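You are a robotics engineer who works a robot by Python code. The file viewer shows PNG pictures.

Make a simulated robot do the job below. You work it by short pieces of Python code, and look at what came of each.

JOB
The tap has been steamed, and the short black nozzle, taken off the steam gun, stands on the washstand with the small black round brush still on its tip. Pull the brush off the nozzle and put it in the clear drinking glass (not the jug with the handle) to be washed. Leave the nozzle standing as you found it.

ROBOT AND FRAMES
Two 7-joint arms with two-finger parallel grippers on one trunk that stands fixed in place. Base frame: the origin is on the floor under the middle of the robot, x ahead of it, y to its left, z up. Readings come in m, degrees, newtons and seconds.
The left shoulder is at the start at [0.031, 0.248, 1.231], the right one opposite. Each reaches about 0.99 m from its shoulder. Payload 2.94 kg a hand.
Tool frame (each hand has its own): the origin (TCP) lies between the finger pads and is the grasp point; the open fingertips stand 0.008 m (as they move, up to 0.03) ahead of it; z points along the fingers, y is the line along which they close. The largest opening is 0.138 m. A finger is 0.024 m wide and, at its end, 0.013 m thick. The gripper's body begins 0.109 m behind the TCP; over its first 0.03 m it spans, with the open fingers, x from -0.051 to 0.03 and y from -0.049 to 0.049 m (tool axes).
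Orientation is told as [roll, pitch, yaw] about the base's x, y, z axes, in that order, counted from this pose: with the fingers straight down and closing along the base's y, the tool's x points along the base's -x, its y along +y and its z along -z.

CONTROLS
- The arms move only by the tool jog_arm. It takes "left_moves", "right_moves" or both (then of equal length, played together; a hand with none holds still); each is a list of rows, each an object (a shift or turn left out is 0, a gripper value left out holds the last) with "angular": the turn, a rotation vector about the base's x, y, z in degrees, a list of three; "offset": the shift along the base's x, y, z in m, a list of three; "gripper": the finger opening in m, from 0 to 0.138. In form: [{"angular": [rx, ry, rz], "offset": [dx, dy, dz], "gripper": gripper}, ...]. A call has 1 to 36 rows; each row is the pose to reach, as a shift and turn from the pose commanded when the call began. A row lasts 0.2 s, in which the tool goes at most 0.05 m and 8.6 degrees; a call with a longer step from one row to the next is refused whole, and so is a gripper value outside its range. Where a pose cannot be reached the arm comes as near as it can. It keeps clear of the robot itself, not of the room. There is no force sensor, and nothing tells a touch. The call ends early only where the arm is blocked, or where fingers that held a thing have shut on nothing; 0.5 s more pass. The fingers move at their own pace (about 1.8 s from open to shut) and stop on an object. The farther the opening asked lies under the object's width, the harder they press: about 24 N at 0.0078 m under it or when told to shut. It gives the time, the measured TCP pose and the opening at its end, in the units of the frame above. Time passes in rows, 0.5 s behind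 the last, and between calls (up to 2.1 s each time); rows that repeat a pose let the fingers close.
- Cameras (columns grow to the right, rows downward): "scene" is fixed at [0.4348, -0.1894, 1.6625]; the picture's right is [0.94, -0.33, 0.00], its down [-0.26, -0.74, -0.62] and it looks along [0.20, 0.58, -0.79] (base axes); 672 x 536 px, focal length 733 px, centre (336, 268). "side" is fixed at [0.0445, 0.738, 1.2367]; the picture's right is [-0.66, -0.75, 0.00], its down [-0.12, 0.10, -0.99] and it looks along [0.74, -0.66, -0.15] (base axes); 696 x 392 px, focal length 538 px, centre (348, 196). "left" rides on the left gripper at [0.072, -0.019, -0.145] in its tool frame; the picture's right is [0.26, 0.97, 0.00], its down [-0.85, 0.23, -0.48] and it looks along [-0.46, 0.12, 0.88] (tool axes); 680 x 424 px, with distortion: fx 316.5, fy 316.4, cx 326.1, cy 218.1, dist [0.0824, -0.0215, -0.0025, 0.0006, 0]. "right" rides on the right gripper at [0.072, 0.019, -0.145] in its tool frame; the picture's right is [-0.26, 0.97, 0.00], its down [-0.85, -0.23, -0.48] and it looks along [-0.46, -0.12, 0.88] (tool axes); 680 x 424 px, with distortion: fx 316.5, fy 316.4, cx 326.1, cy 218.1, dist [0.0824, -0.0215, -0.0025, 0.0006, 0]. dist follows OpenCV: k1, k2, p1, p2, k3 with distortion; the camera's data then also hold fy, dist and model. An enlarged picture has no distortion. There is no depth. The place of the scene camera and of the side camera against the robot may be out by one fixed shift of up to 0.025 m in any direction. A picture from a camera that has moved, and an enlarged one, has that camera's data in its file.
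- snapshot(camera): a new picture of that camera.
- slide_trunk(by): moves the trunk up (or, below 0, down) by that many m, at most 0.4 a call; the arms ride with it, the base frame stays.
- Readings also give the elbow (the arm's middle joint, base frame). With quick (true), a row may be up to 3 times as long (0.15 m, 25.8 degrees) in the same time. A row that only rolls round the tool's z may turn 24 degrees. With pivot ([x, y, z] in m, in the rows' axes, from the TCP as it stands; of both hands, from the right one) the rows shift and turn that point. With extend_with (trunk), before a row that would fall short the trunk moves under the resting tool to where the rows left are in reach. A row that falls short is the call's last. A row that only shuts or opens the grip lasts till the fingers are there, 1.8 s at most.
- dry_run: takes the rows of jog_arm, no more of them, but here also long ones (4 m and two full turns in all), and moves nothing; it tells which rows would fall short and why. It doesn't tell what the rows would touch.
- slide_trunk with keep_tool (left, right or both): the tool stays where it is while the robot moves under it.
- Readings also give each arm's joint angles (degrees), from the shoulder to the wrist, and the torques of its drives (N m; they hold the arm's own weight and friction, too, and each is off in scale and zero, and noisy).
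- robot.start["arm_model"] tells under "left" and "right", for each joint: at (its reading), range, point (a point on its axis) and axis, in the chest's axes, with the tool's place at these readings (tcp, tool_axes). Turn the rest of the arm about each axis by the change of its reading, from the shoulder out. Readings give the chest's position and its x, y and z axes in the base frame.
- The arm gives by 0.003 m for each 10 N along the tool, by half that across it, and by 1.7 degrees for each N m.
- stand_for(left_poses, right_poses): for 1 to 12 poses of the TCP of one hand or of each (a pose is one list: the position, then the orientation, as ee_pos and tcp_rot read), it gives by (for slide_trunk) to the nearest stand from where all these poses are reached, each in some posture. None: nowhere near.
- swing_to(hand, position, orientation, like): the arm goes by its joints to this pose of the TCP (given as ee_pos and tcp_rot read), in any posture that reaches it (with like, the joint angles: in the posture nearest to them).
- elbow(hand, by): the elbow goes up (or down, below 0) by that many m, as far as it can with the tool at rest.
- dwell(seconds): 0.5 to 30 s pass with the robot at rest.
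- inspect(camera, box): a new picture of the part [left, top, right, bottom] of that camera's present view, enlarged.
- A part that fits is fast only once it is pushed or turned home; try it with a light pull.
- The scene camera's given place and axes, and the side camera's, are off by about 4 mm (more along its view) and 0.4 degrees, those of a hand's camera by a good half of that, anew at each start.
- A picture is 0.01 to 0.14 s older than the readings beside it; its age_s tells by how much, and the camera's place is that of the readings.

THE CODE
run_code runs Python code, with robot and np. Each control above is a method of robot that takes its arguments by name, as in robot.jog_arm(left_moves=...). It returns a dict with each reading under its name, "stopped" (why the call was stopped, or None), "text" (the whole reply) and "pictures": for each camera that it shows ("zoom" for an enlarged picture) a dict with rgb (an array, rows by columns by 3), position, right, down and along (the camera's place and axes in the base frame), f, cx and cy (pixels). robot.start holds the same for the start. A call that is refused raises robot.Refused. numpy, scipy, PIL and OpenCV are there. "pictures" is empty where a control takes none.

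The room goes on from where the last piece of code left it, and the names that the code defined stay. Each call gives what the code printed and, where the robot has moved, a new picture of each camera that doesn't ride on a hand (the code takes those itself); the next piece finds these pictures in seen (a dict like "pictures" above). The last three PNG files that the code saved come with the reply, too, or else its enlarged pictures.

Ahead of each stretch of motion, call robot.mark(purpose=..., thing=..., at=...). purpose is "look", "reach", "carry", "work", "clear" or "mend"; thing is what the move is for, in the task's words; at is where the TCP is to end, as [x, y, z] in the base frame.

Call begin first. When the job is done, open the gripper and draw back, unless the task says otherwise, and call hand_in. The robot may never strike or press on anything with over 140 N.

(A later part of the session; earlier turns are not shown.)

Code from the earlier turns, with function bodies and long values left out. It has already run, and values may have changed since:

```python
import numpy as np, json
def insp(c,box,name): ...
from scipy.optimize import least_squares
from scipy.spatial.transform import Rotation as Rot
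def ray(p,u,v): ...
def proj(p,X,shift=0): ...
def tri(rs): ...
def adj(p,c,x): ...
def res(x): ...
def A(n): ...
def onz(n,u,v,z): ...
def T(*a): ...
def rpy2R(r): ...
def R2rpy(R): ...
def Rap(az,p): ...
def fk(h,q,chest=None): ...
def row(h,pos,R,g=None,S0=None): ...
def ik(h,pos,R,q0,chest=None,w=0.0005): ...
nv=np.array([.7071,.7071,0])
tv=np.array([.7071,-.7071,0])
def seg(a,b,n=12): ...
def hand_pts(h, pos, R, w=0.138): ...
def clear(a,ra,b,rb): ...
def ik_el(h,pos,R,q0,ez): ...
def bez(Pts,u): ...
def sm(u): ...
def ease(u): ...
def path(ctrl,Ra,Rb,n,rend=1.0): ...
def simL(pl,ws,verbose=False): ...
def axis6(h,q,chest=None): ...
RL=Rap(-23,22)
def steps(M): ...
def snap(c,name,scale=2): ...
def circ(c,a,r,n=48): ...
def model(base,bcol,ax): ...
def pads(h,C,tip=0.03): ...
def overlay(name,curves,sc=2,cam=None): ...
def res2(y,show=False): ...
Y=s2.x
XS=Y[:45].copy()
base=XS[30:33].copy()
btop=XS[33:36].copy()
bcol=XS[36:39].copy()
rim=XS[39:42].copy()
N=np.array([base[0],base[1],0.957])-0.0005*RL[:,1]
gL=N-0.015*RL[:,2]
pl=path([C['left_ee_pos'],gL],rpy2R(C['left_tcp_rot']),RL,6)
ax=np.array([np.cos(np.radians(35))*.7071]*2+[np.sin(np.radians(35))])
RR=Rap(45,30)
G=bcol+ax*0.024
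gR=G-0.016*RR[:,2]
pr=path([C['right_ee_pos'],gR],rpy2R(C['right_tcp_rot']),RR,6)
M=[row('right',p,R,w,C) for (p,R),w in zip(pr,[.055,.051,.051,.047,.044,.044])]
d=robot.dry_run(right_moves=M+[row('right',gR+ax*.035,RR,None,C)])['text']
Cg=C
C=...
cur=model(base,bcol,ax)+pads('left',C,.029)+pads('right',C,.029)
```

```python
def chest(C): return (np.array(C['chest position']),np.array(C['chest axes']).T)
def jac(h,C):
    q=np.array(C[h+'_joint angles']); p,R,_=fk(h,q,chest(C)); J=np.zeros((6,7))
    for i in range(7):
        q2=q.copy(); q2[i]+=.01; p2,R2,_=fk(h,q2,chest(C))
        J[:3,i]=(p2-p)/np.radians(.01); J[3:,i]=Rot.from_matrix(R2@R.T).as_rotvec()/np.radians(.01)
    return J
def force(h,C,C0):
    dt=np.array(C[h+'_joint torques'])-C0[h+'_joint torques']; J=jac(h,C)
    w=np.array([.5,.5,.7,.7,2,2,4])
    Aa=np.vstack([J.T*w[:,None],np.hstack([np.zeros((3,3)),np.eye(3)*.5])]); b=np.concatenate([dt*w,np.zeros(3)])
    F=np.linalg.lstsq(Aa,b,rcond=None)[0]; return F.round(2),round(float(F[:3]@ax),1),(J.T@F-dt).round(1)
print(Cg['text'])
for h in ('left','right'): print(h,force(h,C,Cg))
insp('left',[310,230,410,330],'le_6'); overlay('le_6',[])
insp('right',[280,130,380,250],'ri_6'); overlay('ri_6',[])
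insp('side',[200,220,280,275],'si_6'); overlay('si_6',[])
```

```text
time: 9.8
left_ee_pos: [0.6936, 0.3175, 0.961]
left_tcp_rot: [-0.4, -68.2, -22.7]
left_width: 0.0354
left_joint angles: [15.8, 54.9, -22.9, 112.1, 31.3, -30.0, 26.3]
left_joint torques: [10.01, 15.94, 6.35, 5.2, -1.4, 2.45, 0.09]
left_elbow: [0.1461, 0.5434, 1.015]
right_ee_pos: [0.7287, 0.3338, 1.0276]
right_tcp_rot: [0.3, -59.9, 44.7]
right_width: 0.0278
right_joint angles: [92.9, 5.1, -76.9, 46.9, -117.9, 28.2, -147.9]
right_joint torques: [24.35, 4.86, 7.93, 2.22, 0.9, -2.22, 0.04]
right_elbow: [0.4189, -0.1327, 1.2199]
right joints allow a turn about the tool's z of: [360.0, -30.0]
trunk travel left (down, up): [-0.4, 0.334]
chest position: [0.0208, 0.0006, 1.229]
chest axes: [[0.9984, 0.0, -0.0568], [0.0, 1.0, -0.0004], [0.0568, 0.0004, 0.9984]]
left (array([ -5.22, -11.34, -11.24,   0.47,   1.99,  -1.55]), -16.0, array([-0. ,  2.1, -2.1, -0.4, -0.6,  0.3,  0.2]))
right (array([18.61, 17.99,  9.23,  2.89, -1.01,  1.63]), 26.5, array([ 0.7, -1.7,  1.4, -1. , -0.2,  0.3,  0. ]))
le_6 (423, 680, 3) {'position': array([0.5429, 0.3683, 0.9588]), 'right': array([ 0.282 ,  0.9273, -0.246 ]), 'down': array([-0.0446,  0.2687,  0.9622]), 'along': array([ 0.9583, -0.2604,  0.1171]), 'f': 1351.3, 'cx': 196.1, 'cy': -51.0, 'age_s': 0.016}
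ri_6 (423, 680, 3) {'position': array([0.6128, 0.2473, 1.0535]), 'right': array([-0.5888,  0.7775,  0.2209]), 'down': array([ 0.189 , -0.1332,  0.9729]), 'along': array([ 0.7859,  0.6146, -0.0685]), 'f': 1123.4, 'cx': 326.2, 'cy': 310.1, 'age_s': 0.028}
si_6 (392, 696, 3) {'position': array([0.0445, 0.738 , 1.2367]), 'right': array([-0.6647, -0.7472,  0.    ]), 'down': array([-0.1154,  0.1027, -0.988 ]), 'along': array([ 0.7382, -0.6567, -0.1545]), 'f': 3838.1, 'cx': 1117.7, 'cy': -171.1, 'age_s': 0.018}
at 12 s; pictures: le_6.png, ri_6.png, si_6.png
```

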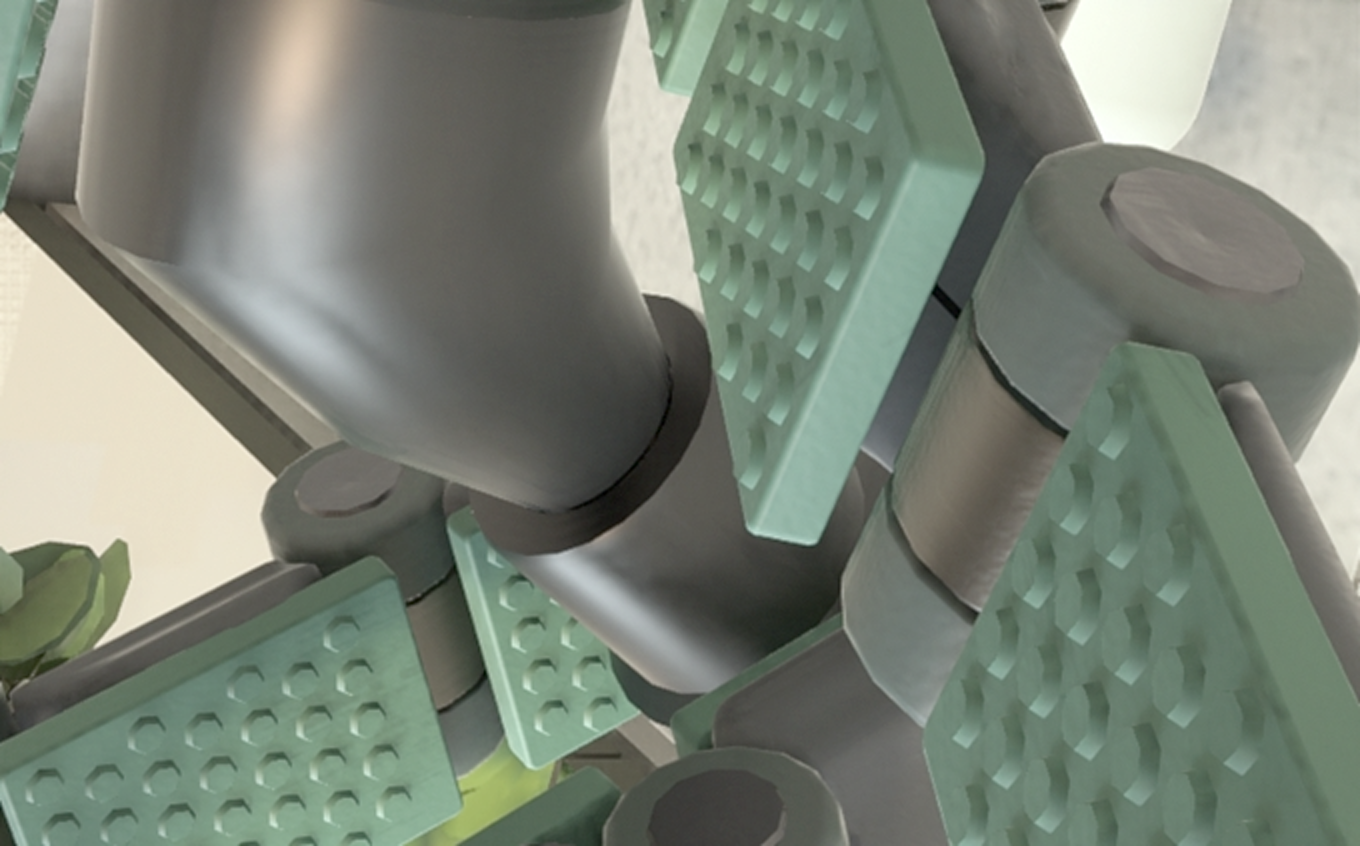

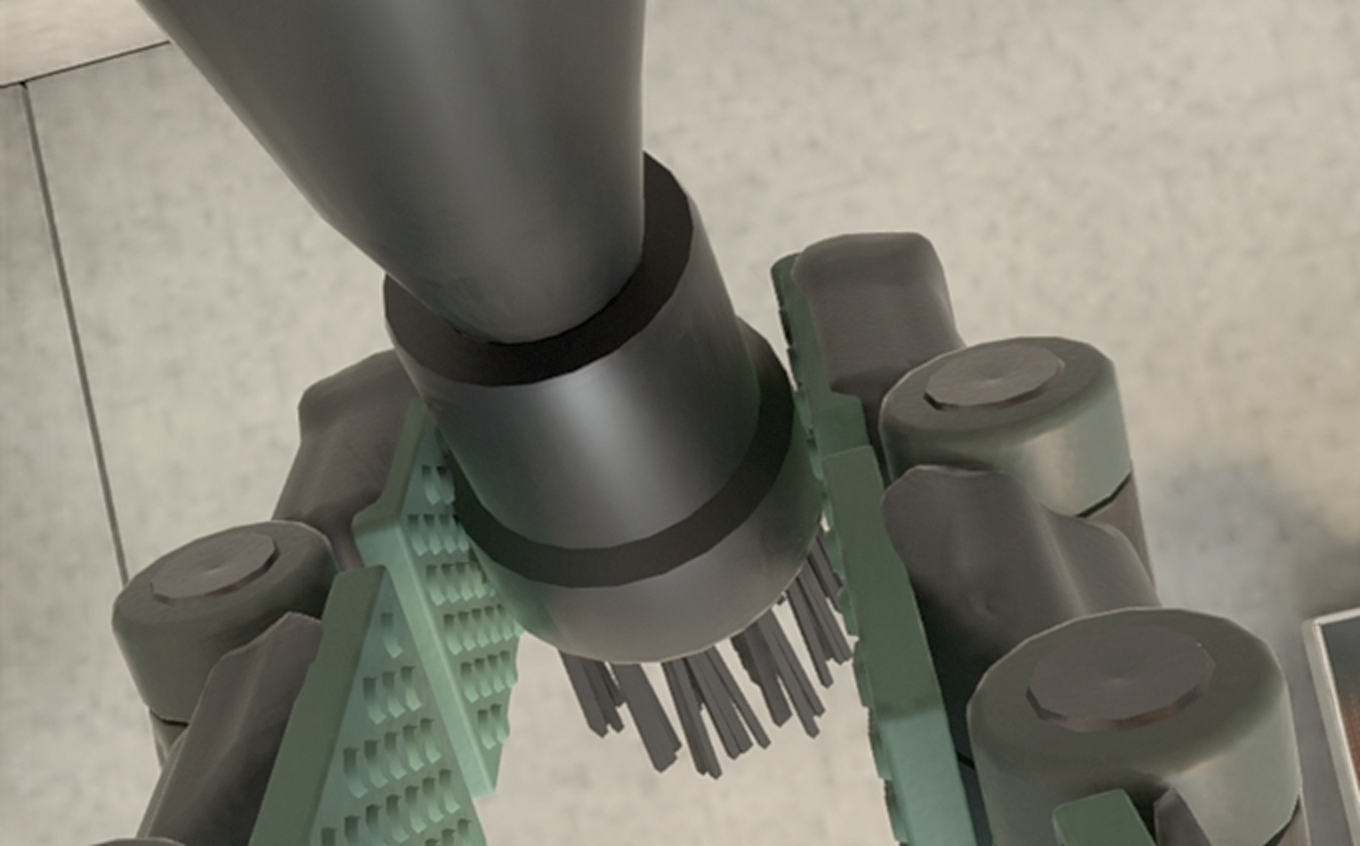

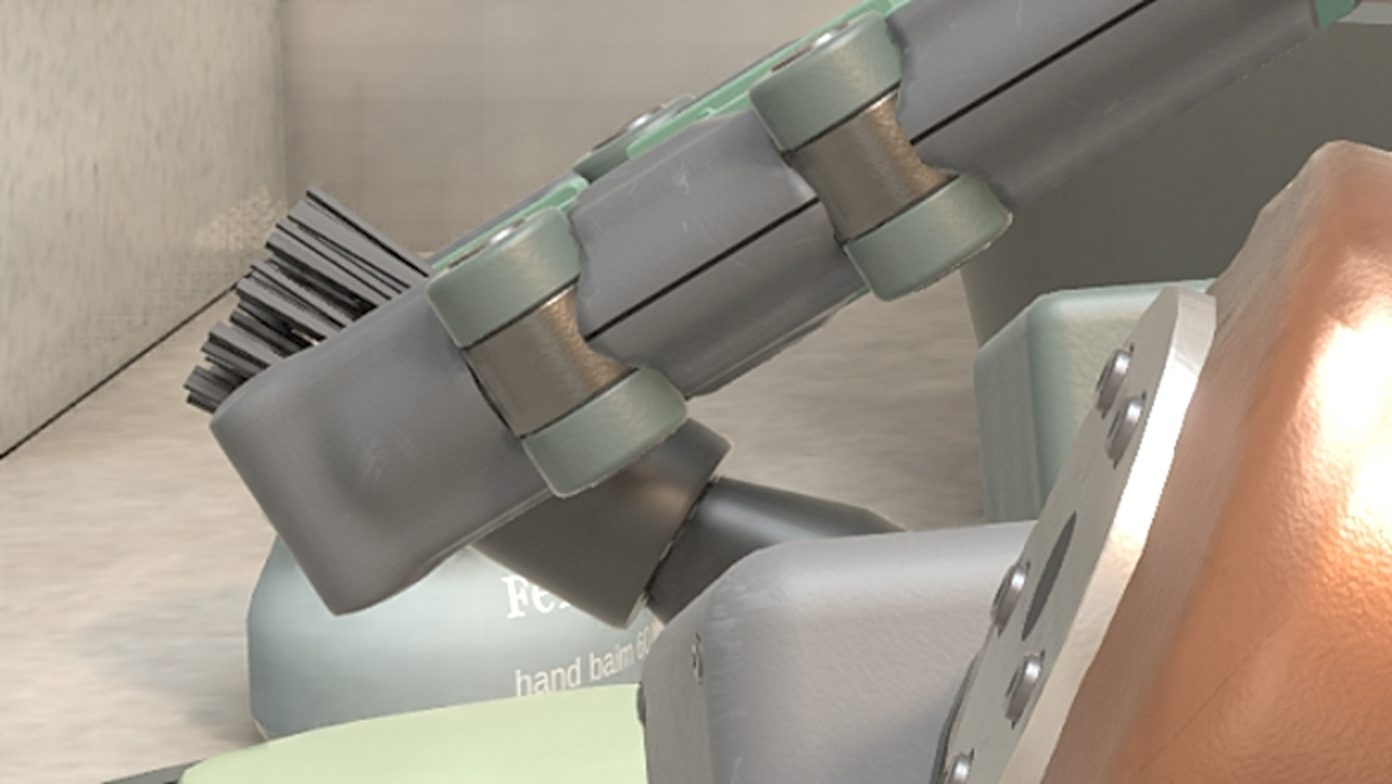

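```python
Cp=C
dR=nv*0.009+np.array([0,0,0.021]); dL=np.array([0,0,0.003]); yv=np.array([-.7071,.7071,0])
fs=np.linspace(0,1,9)[1:]
RM=[{'offset':[float(x) for x in dR*f],'angular':[float(x) for x in -2*yv*f]} for f in fs]
LM=[{'offset':[float(x) for x in dL*min(1,f*3)]} for f in fs]
d=robot.dry_run(left_moves=LM,right_moves=RM)['text']; print(d)
if d.startswith('every'):
    robot.mark(purpose="work",thing="pull the brush off the nozzle",at=[float(x) for x in np.array(Cg['right_ee_pos'])+ax*.032+dR])
    C=robot.jog_arm(left_moves=LM,right_moves=RM); print(C['text'])
    for h in ('left','right'): print(h,force(h,C,Cg))
    insp('left',[200,40,460,400],'le_7'); overlay('le_7',cur[:4],cam=A('le_7'))
    insp('right',[220,0,440,280],'ri_7'); overlay('ri_7',cur[:4],cam=A('ri_7'))
    insp('side',[170,195,330,345],'si_7')
```

```text
every row is in reach
time: 14.6
left_ee_pos: [0.6928, 0.3185, 0.9648]
left_tcp_rot: [-0.3, -68.1, -23.0]
left_width: 0.0348
left_joint angles: [16.0, 55.4, -22.9, 112.5, 31.7, -30.2, 26.4]
left_joint torques: [10.44, 16.56, 6.49, 4.86, -1.45, 2.08, 0.14]
left_elbow: [0.1438, 0.5462, 1.0174]
right_ee_pos: [0.7521, 0.3596, 1.0677]
right_tcp_rot: [0.5, -61.8, 44.4]
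right_width: 0.0271
right_joint angles: [94.8, -0.7, -72.1, 33.7, -107.5, 26.4, -163.3]
right_joint torques: [24.13, 6.81, 5.71, 2.31, 0.91, -2.06, 0.03]
right_elbow: [0.4064, -0.0932, 1.223]
left joints allow a turn about the tool's z of: [340.0, -300.0]
right joints allow a turn about the tool's z of: [360.0, -10.0]
trunk travel left (down, up): [-0.4, 0.334]
chest position: [0.0207, 0.0005, 1.229]
chest axes: [[0.9984, 0.0, -0.0568], [0.0, 1.0, -0.0003], [0.0568, 0.0003, 0.9984]]
left (array([0.86, 0.24, 0.66, 0.19, 0.42, 0.14]), 1.0, array([-0.3, -0.3,  0.1, -0.1,  0. ,  0. , -0. ]))
right (array([-3.91, -6.03, -0.41,  0.55, -0.46,  0.18]), -6.0, array([-0.8, -0.6,  1.8, -0.3, -0.1,  0.1, -0. ]))
le_7 (423, 680, 3) {'position': array([0.5365, 0.3638, 0.9523]), 'right': array([ 0.289 ,  0.9253, -0.2456]), 'down': array([-0.0246,  0.2636,  0.9643]), 'along': array([ 0.957 , -0.2725,  0.099 ]), 'f': 380.7, 'cx': 335.5, 'cy': 208.6, 'age_s': 0.022}
ri_7 (423, 680, 3) {'position': array([0.6246, 0.2598, 1.0753]), 'right': array([-0.5936,  0.7695,  0.2352]), 'down': array([ 0.153 , -0.1791,  0.9719]), 'along': array([ 0.7901,  0.613 , -0.0114]), 'f': 493.2, 'cx': 334.1, 'cy': 327.0, 'age_s': 0.034}
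si_7 (392, 696, 3) {'position': array([0.0445, 0.738 , 1.2367]), 'right': array([-0.6647, -0.7472,  0.    ]), 'down': array([-0.1154,  0.1027, -0.988 ]), 'along': array([ 0.7382, -0.6567, -0.1545]), 'f': 1407.3, 'cx': 604.1, 'cy': 2.6, 'age_s': 0.025}
at 15 s; pictures: scene, side, le_7.png, ri_7.png, si_7.png
```

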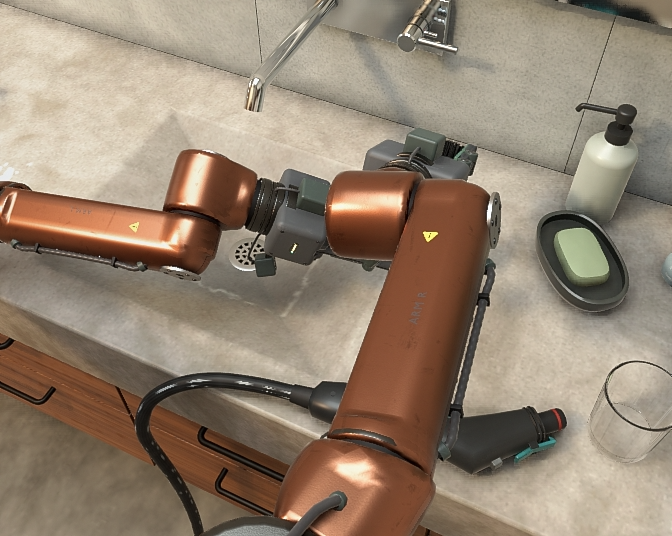

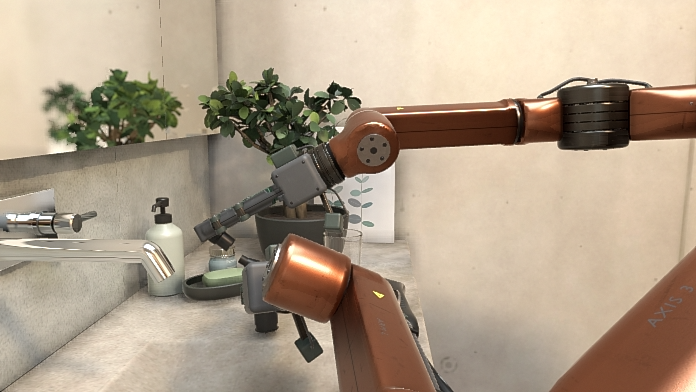

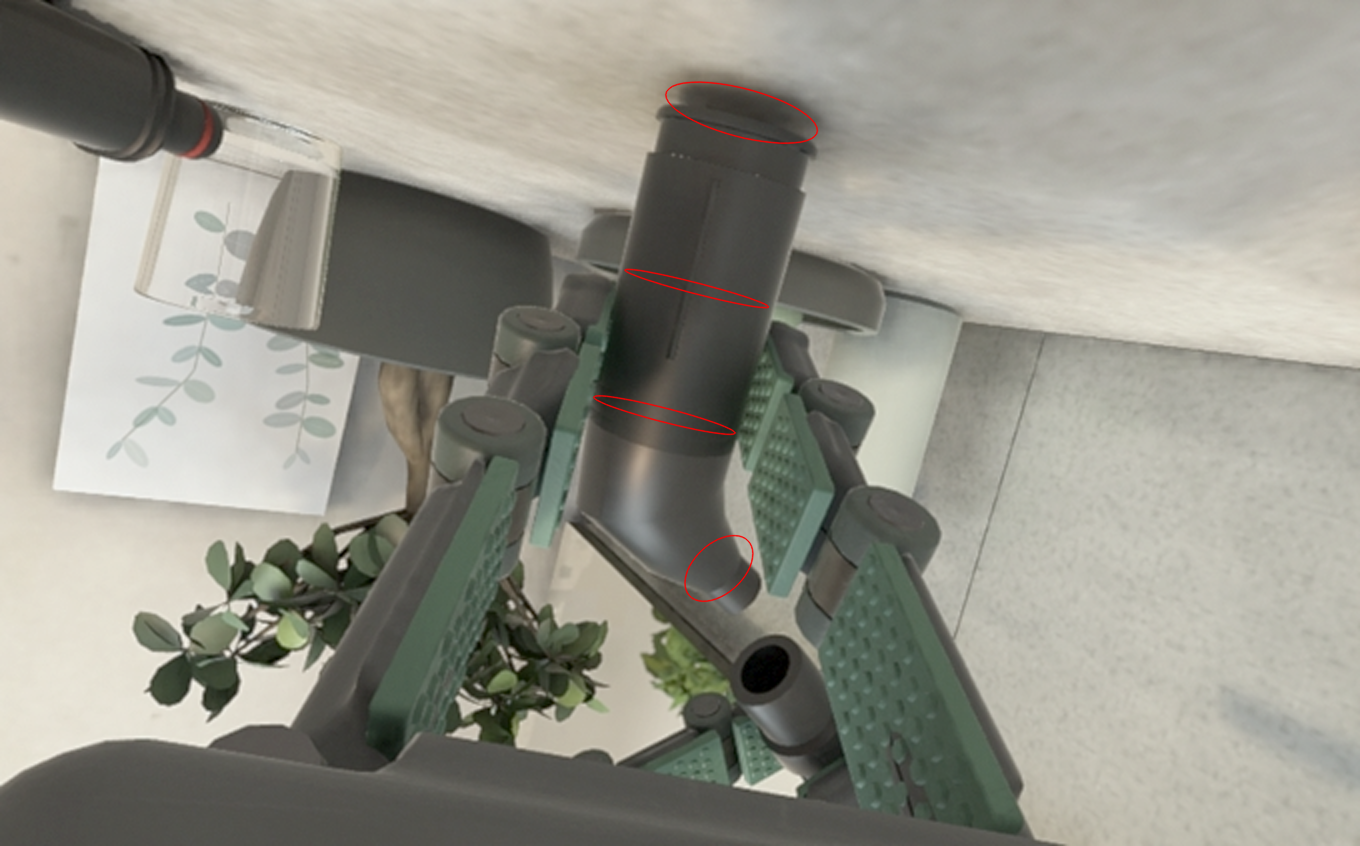

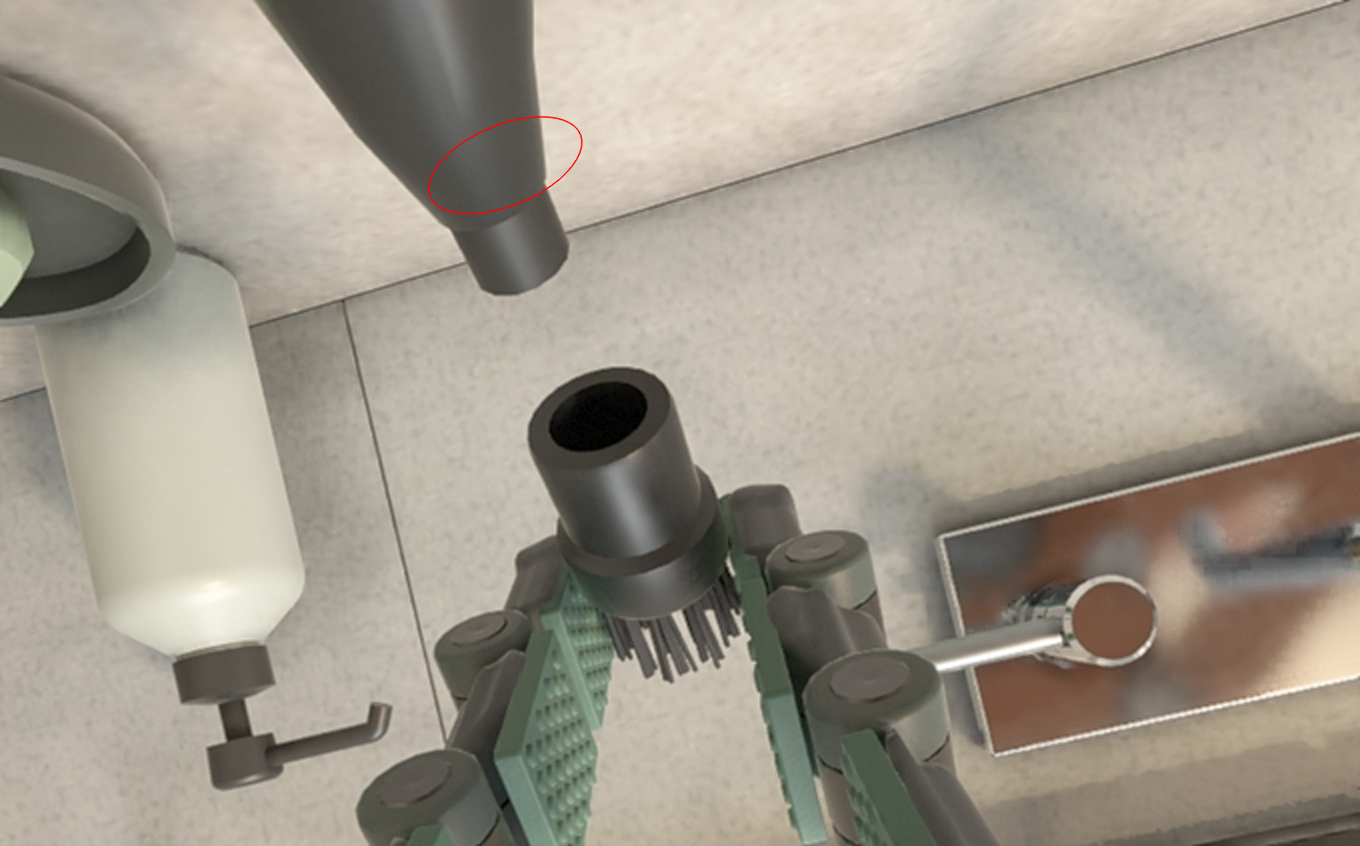

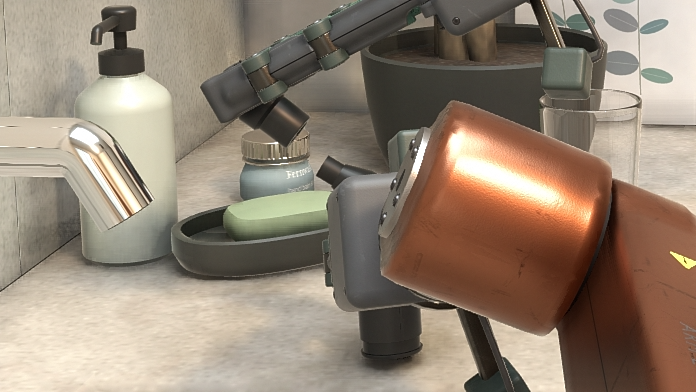

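```python
Rr=rpy2R(C['right_tcp_rot']); pr_=np.array(C['right_ee_pos'])
ce,e=T(('ri_7',599/2,414/2),('le_7',765/2,669/2),('si_7',296,134)); print('collar end',ce,e,Rr.T@(ce-pr_))
o,d=ray(A('ri_7'),652/2,555/2)
ts=np.linspace(.15,.22,701); X=o+ts[:,None]*d; m=(X-ce)@nv>0; X=X[m]; ht=X[np.argmin(abs(np.linalg.norm(X-ce,axis=1)-.031))]
bc_t=Rr.T@(ce-pr_); ba_t=Rr.T@(ht-ce)/np.linalg.norm(ht-ce); print('axis in tool',ba_t,'head',bc_t+ba_t*.0255)
rimobs=[('ri_g',258,300),('ri_g',350,232),('ri_g',442,287),('ri_g',335,367),('ri_g',290,253),('ri_g',415,341),
('sc_g2',393,180),('sc_g2',525,64),('sc_g2',610,357),('sc_g2',450,292),('sc_g2',640,100),('sc_g2',420,105)]
def rr(y):
    r=[]
    for n,u,v in rimobs:
        X=onz(n,u,v,y[2]); r.append(np.linalg.norm(X[:2]-y[:2])-y[3])
    for n,u,v in [('si_g',269,84),('le_g2',232,280)]:
        o,d=ray(A(n),u,v); r.extend(np.cross(y[:3]-o,d))
    return np.array(r)*1000
s=least_squares(rr,list(rim)+[.038],x_scale=.001); print('rim',s.x,s.fun.round(1)); rim=s.x[:3]; rimr=s.x[3]
print('leaf',T(('le_7',157/2,633/2),('si_p',440,87)))
print('leaf',T(('le_7',170/2,680/2),('si_p',425,65)))
print('leaf',T(('le_7',218/2,563/2),('si_p',418,138)))
print('leaf',T(('le_7',293/2,630/2),('si_p',378,105)))
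print('leaf',T(('le_7',270/2,580/2),('si_p',393,135)))
print('pot rim',T(('le_g2',218,300),('si_p',433,255)),T(('le_g2',568,380),('si_p',286,256)))
insp('left',[50,230,330,390],'le_8'); overlay('le_8',[])
insp('side',[190,55,380,175],'si_8'); overlay('si_8',[])
```

```text
collar end [0.7424 0.3477 1.0338] [0.1, 0.5, 0.5] [ 0.0371 -0.0017  0.0025]
axis in tool [-0.9256  0.0053  0.3784] head [ 0.0135 -0.0016  0.0122]
rim [0.8347 0.0426 0.9908 0.0404] [ 2.5  0.7 -3.1 -1.2  2.8 -2.5 -0.5  3.1 -3.2 -2.9  3.2  1.1 -0.2 -0.1
 -0.4 -0.5 -0.5 -0.9]
leaf (array([ 0.9474, -0.0875,  1.2464]), [2.2, 2.2])
leaf (array([ 0.9507, -0.0664,  1.2765]), [1.3, 1.3])
leaf (array([ 0.9394, -0.0385,  1.1754]), [2.0, 2.0])
leaf (array([0.9768, 0.0019, 1.221 ]), [1.5, 1.5])
leaf (array([ 0.9534, -0.0056,  1.1799]), [1.4, 1.4])
pot rim (array([ 0.9313, -0.0603,  1.0066]), [1.3, 1.3]) (array([1.066 , 0.1027, 1.006 ]), [1.8, 1.8])
le_8 (423, 680, 3) {'position': array([0.5365, 0.3638, 0.9523]), 'right': array([ 0.289 ,  0.9253, -0.2456]), 'down': array([-0.0246,  0.2636,  0.9643]), 'along': array([ 0.957 , -0.2725,  0.099 ]), 'f': 803.0, 'cx': 670.0, 'cy': -17.8, 'age_s': 0.022}
si_8 (392, 696, 3) {'position': array([0.0445, 0.738 , 1.2367]), 'right': array([-0.6647, -0.7472,  0.    ]), 'down': array([-0.1154,  0.1027, -0.988 ]), 'along': array([ 0.7382, -0.6567, -0.1545]), 'f': 1759.1, 'cx': 553.8, 'cy': 460.6, 'age_s': 0.025}
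at 15 s; pictures: le_8.png, si_8.png
```

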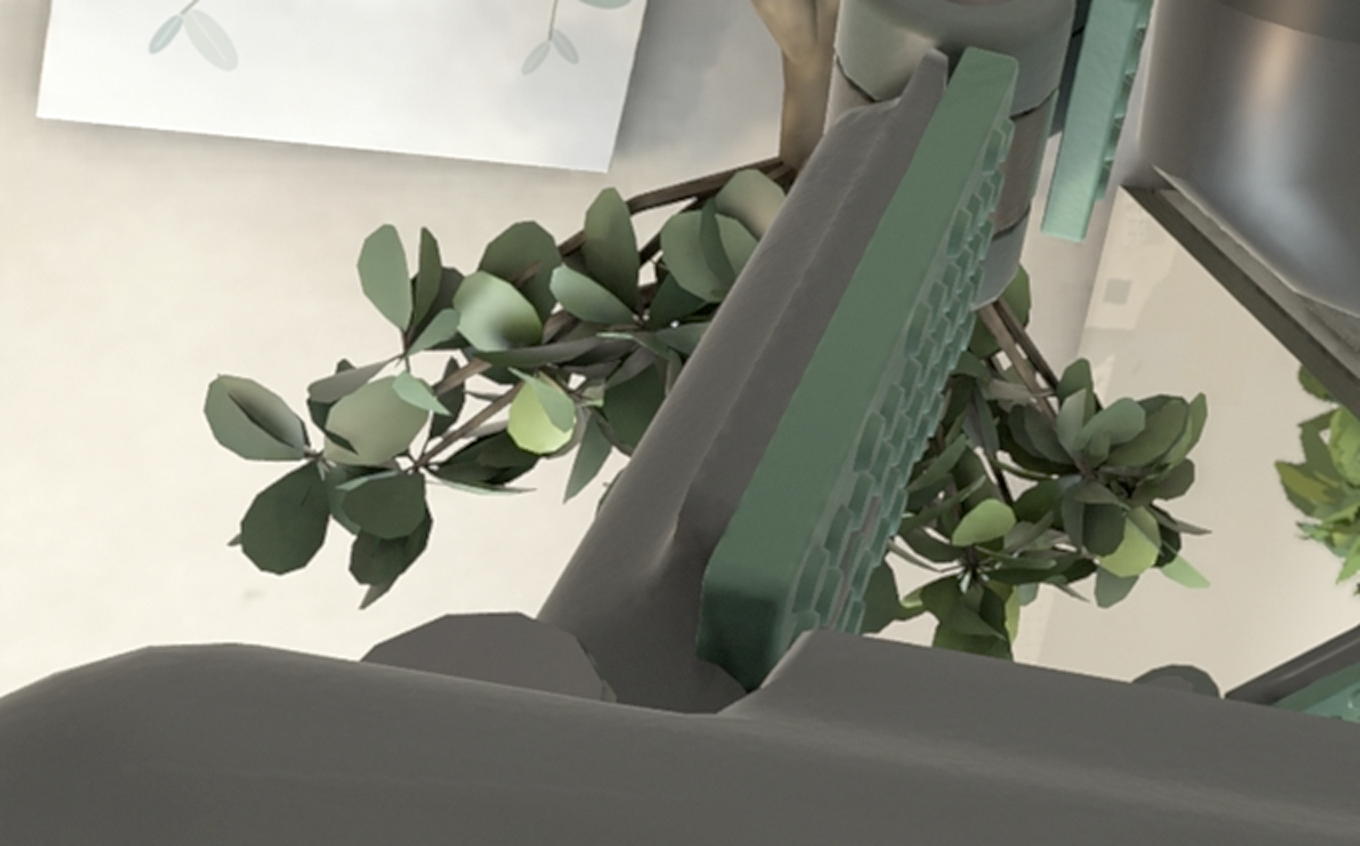

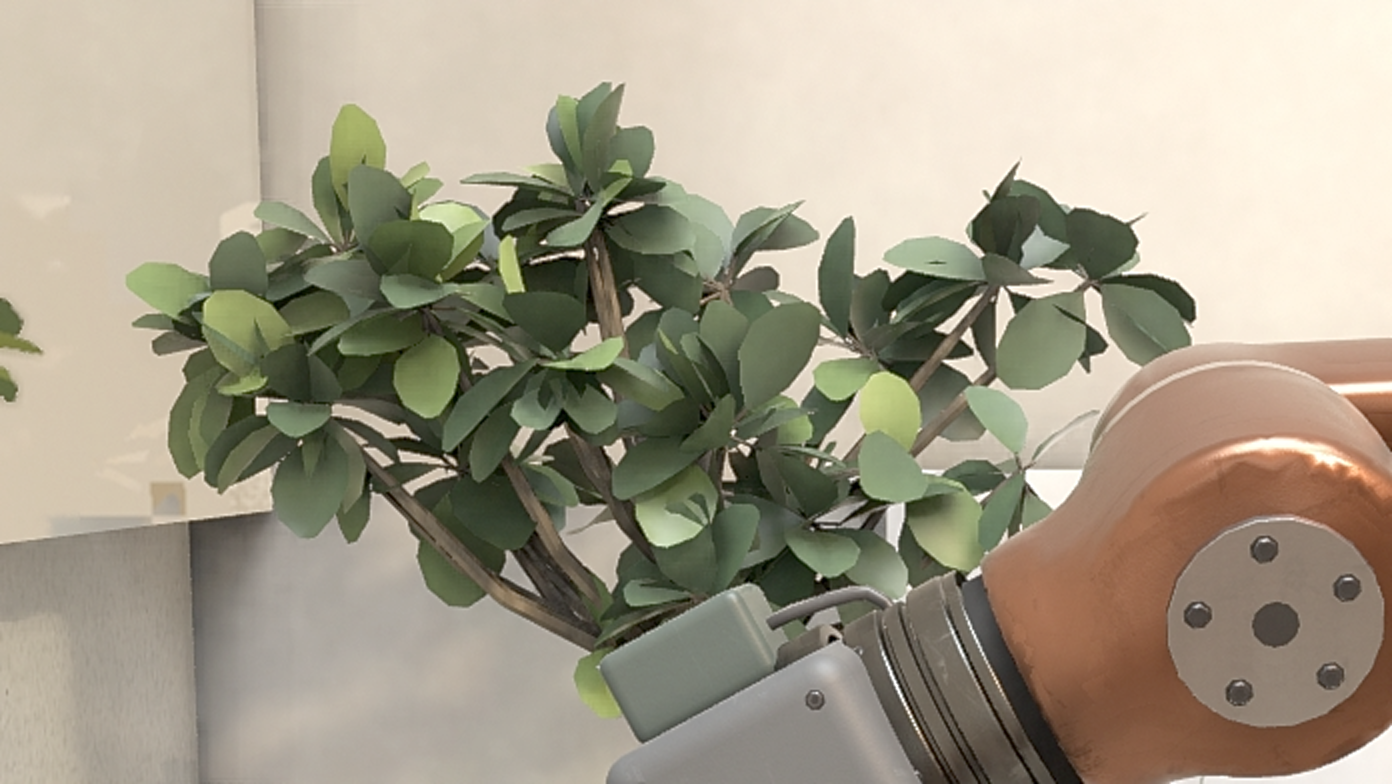

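```python
RG=Rap(15,60); hv=np.array([np.cos(np.radians(15)),np.sin(np.radians(15)),0])
over=rim-0.002*hv+[0,0,0.055]
p0=np.array(C['right_ee_pos'])
pr=path([p0,p0+tv*0.04-nv*0.02+[0,0,.04],over+[-.02,.04,.06],over],rpy2R(C['right_tcp_rot']),RG,15)
q=np.array(C['right_joint angles'])
for p,R in pr:
    q,e,er,pts=ik('right',p,R,q,chest(C)); print(p,q.round(0),round(e,4),(p+R@bc_t).round(3))
M=[row('right',p,R,None,C) for p,R in pr]; print(steps(M))
d=robot.dry_run(right_moves=M+[row('right',rim+[0,0,.008],RG,None,C)])['text']; print(d)
if d.startswith('every'):
    robot.mark(purpose="carry",thing="the brush, to the clear drinking glass",at=[float(x) for x in rim+[0,0,.01]])
    C=robot.jog_arm(right_moves=M); print(C['text'])
    zz=np.array([0,0,1.])
    insp('right',[220,60,440,280],'ri_9'); overlay('ri_9',[circ(rim,zz,rimr)]+pads('right',C,.029),cam=A('ri_9'))
    insp('scene',[360,160,520,305],'sc_9'); overlay('sc_9',cur[:4],cam=A('sc_9'))
    insp('side',[300,180,400,280],'si_9'); overlay('si_9',[circ(rim,zz,rimr)]+pads('right',C,.029),cam=A('si_9'))
```

```text
[0.7539 0.3537 1.0723] [  96.   -0.  -73.   34. -108.   28. -161.] 0.0 [0.743 0.342 1.039]
[0.7567 0.3435 1.0776] [  97.    1.  -73.   35. -108.   31. -159.] 0.0 [0.745 0.331 1.044]
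[0.7606 0.3283 1.083 ] [  97.    3.  -73.   37. -108.   34. -157.] 0.0 [0.747 0.316 1.05 ]
[0.7656 0.3074 1.0879] [  98.    5.  -73.   39. -107.   37. -156.] 0.0 [0.751 0.295 1.056]
[0.7717 0.2812 1.0918] [  98.    8.  -73.   41. -106.   41. -154.] 0.0 [0.755 0.269 1.061]
[0.7787 0.2506 1.0942] [  98.   11.  -73.   43. -105.   44. -154.] 0.0 [0.761 0.238 1.064]
[0.7863 0.2172 1.0947] [  98.   14.  -73.   45. -104.   47. -153.] 0.0 [0.767 0.205 1.066]
[0.7942 0.1827 1.0932] [  98.   17.  -73.   46. -103.   50. -153.] 0.0 [0.773 0.17  1.065]
[0.8021 0.1493 1.0897] [  98.   19.  -73.   46. -101.   53. -154.] 0.0 [0.779 0.137 1.063]
[0.8096 0.1189 1.0842] [  97.   20.  -73.   45. -100.   56. -155.] 0.0 [0.785 0.107 1.059]
[0.8163 0.093  1.0772] [  97.   21.  -74.   44.  -99.   58. -156.] 0.0 [0.791 0.082 1.053]
[0.8221 0.0725 1.0692] [  96.   21.  -74.   41.  -99.   60. -157.] 0.0 [0.795 0.062 1.046]
[0.8267 0.0575 1.0607] [  96.   21.  -74.   39.  -98.   61. -158.] 0.0 [0.799 0.047 1.038]
[0.8303 0.0477 1.0526] [  96.   20.  -74.   36.  -98.   62. -159.] 0.0 [0.802 0.038 1.031]
[0.8328 0.0421 1.0458] [  96.   19.  -74.   33.  -97.   63. -160.] 0.0 [0.803 0.032 1.025]
(np.float64(0.0354), np.float64(3.61))
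every row is in reach
time: 18.1
left_ee_pos: [0.6929, 0.3184, 0.9648]
left_tcp_rot: [-0.3, -68.0, -23.0]
left_width: 0.0348
left_joint angles: [16.0, 55.4, -22.9, 112.5, 31.7, -30.2, 26.4]
left_joint torques: [10.03, 17.72, 6.52, 4.84, -1.37, 2.26, 0.1]
left_elbow: [0.1438, 0.5462, 1.0174]
right_ee_pos: [0.8341, 0.0419, 1.0458]
right_tcp_rot: [-0.2, -30.2, 15.5]
right_width: 0.0271
right_joint angles: [96.2, 18.8, -75.2, 33.0, -96.5, 62.8, -159.9]
right_joint torques: [26.55, 7.6, 5.07, 1.74, 0.81, -1.62, -0.02]
right_elbow: [0.44, -0.2055, 1.2719]
right joints allow a turn about the tool's z of: [330.0, -10.0]
trunk travel left (down, up): [-0.4, 0.334]
chest position: [0.0208, 0.0004, 1.229]
chest axes: [[0.9984, -0.0001, -0.0568], [0.0, 1.0, -0.0003], [0.0568, 0.0003, 0.9984]]
ri_9 (423, 680, 3) {'position': array([0.6966, 0.0255, 1.1368]), 'right': array([-0.0372,  0.9909,  0.1293]), 'down': array([ 0.5372, -0.0893,  0.8387]), 'along': array([ 0.8426,  0.1006, -0.529 ]), 'f': 618.8, 'cx': 332.7, 'cy': 302.5, 'age_s': 0.019}
sc_9 (536, 672, 3) {'position': array([ 0.4348, -0.1894,  1.6625]), 'right': array([ 0.9434, -0.3317,  0.    ]), 'down': array([-0.2611, -0.7425, -0.6169]), 'along': array([ 0.2047,  0.582 , -0.787 ]), 'f': 2708.2, 'cx': -48.4, 'cy': 399.2, 'age_s': 0.039}
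si_9 (392, 696, 3) {'position': array([0.0445, 0.738 , 1.2367]), 'right': array([-0.6647, -0.7472,  0.    ]), 'down': array([-0.1154,  0.1027, -0.988 ]), 'along': array([ 0.7382, -0.6567, -0.1545]), 'f': 2110.9, 'cx': 340.2, 'cy': 62.7, 'age_s': 0.042}
at 18 s; pictures: scene, side, ri_9.png, sc_9.png, si_9.png
```

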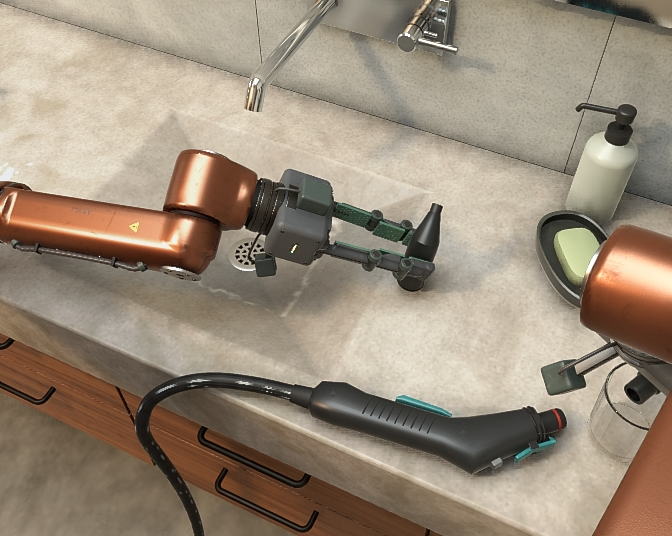

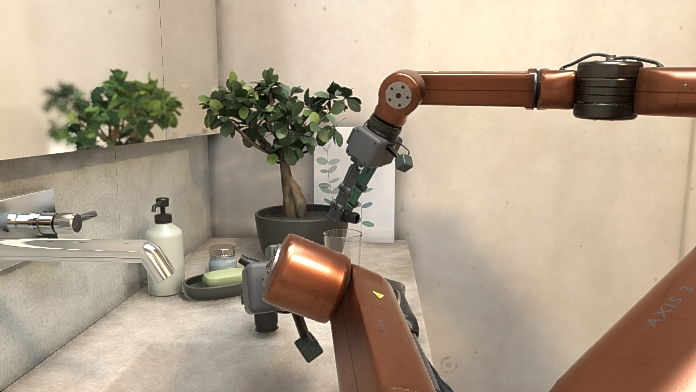

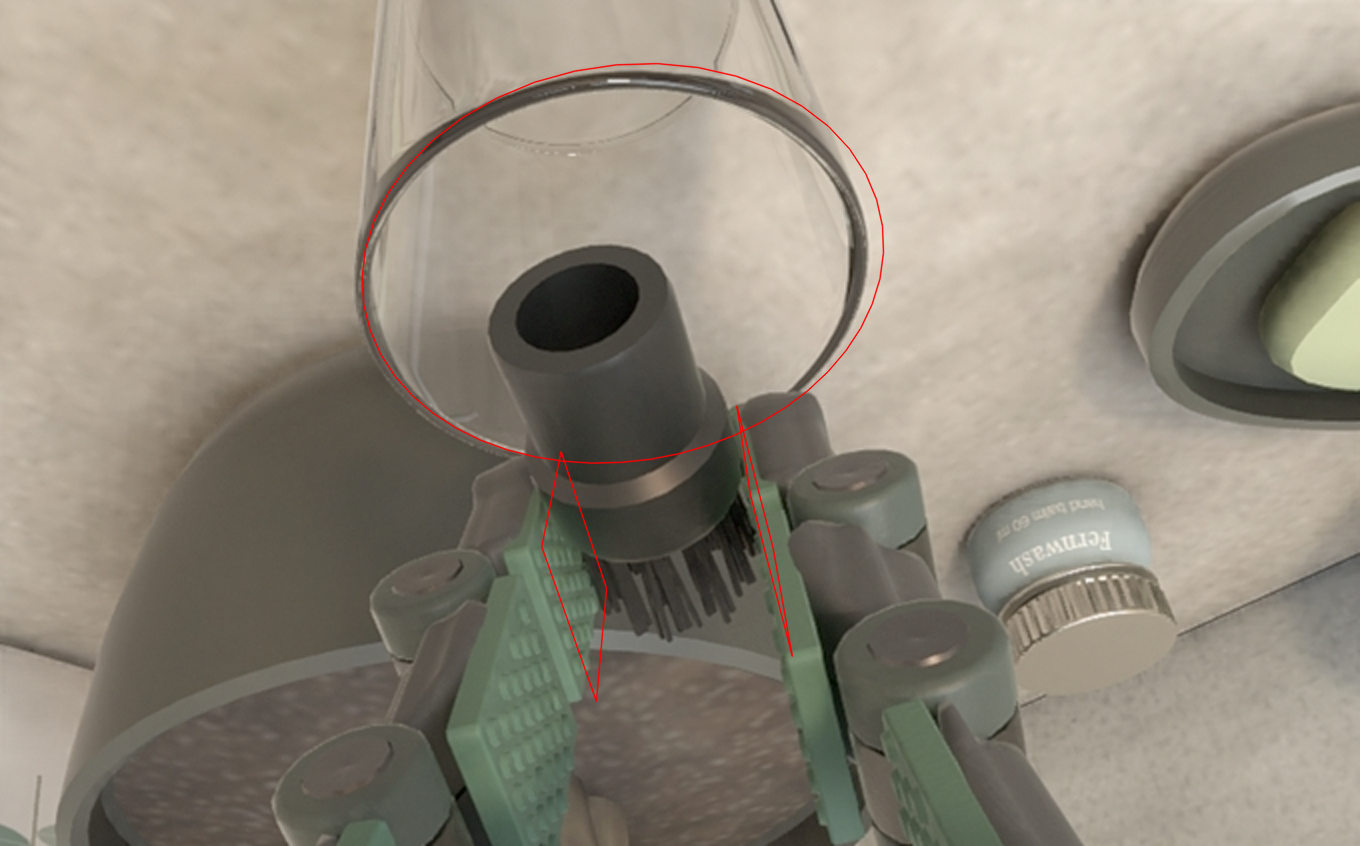

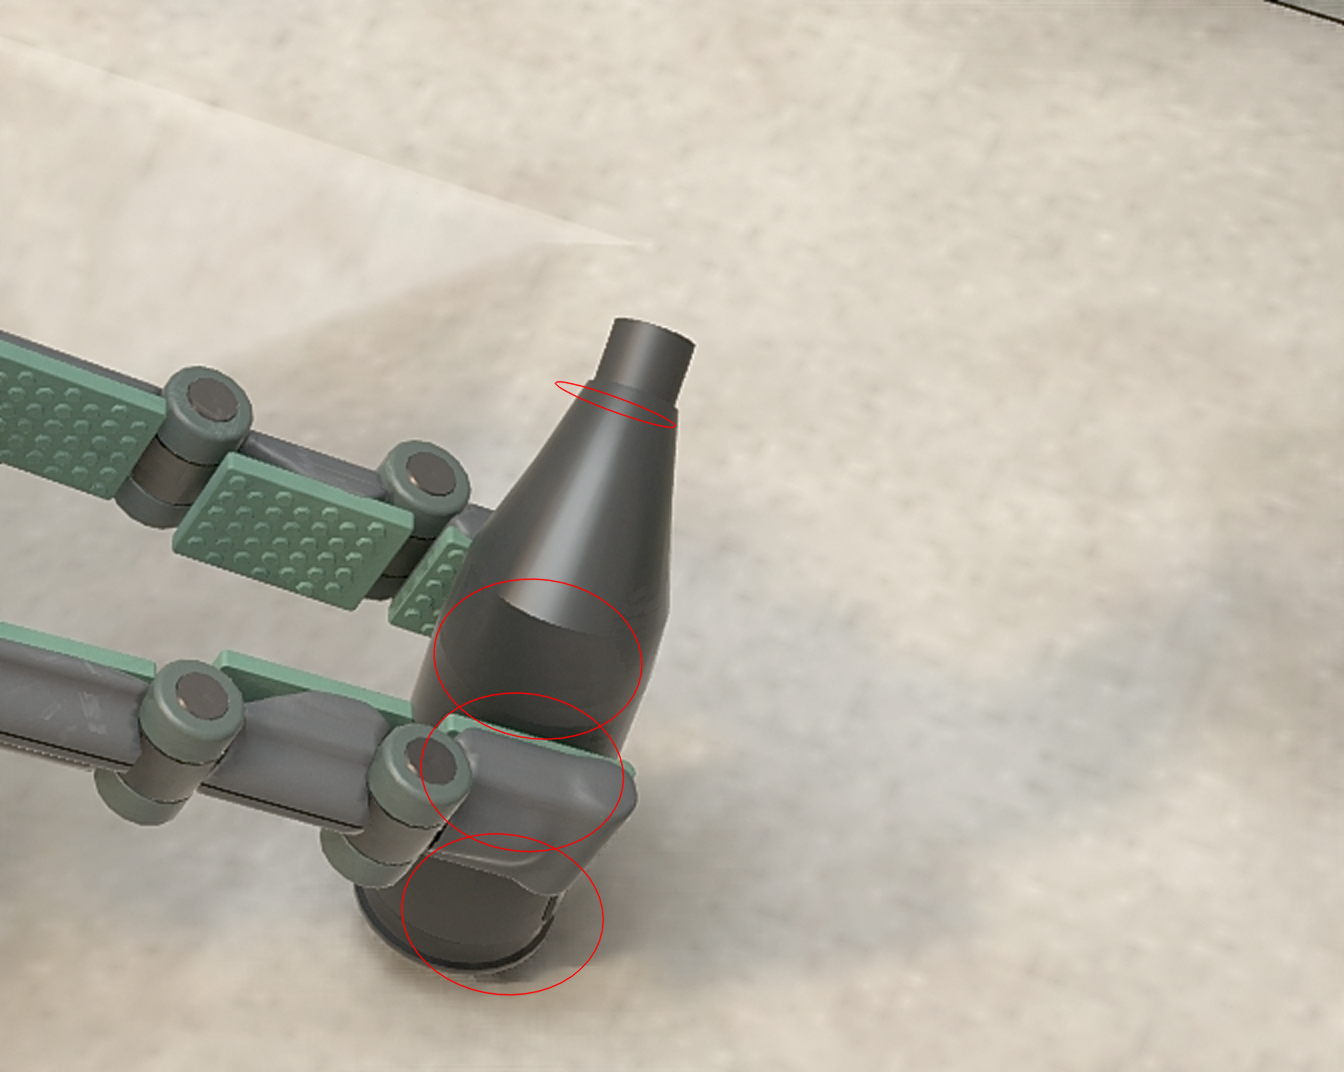

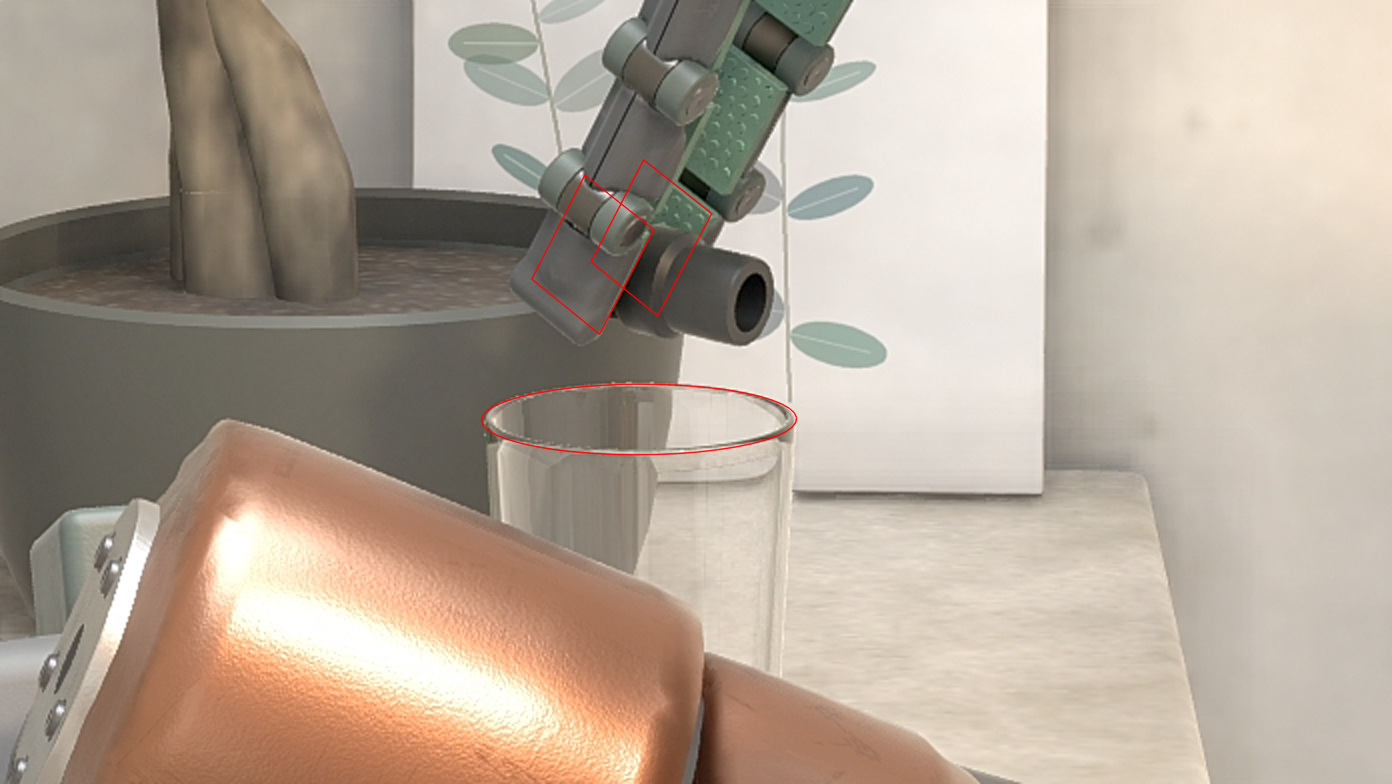

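```python
insp('left',[280,60,450,320],'le_10'); overlay('le_10',[],sc=3)
insp('side',[235,295,300,345],'si_10'); overlay('si_10',[circ(base,zz,.0182)],cam=A('si_10'))
b1,e=T(('sc_9',456/2,892/2),('le_7',736/2,133/2)); print(b1,e)
j1,e=T(('sc_9',634/2,394/2),('le_7',728/2,580/2)); print(j1,e)
b0,e=T(('sc_n',252,456),('le_3',754/2,140/2)); print(b0,e)
print(bcol)
v0=bcol-b0; v1=j1-b1; print(np.linalg.norm(v0),np.linalg.norm(v1),np.degrees(np.cross(v0,v1)/np.linalg.norm(v0)/np.linalg.norm(v1)),RL[:,1])
```

```text
le_10 (423, 680, 3) {'position': array([0.5366, 0.3637, 0.9523]), 'right': array([ 0.289 ,  0.9252, -0.246 ]), 'down': array([-0.0248,  0.2641,  0.9642]), 'along': array([ 0.957 , -0.2725,  0.0993]), 'f': 524.0, 'cx': 276.8, 'cy': 255.7, 'age_s': 0.04}
si_10 (392, 696, 3) {'position': array([0.0445, 0.738 , 1.2367]), 'right': array([-0.6647, -0.7472,  0.    ]), 'down': array([-0.1154,  0.1027, -0.988 ]), 'along': array([ 0.7382, -0.6567, -0.1545]), 'f': 4221.9, 'cx': 979.1, 'cy': -776.2, 'age_s': 0.042}
[0.6998 0.3141 0.9073] [0.1, 0.1]
[0.7293 0.3316 1.0088] [1.8, 1.8]
[0.708  0.311  0.9023] [0.3, 0.3]
[0.7261 0.3301 1.0066]
0.10752823567782906 0.10716664996928939 [ 0.5158  6.2124 -1.2259] [ 0.3907  0.9205 -0.    ]
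at 18 s; pictures: si_10.png
```

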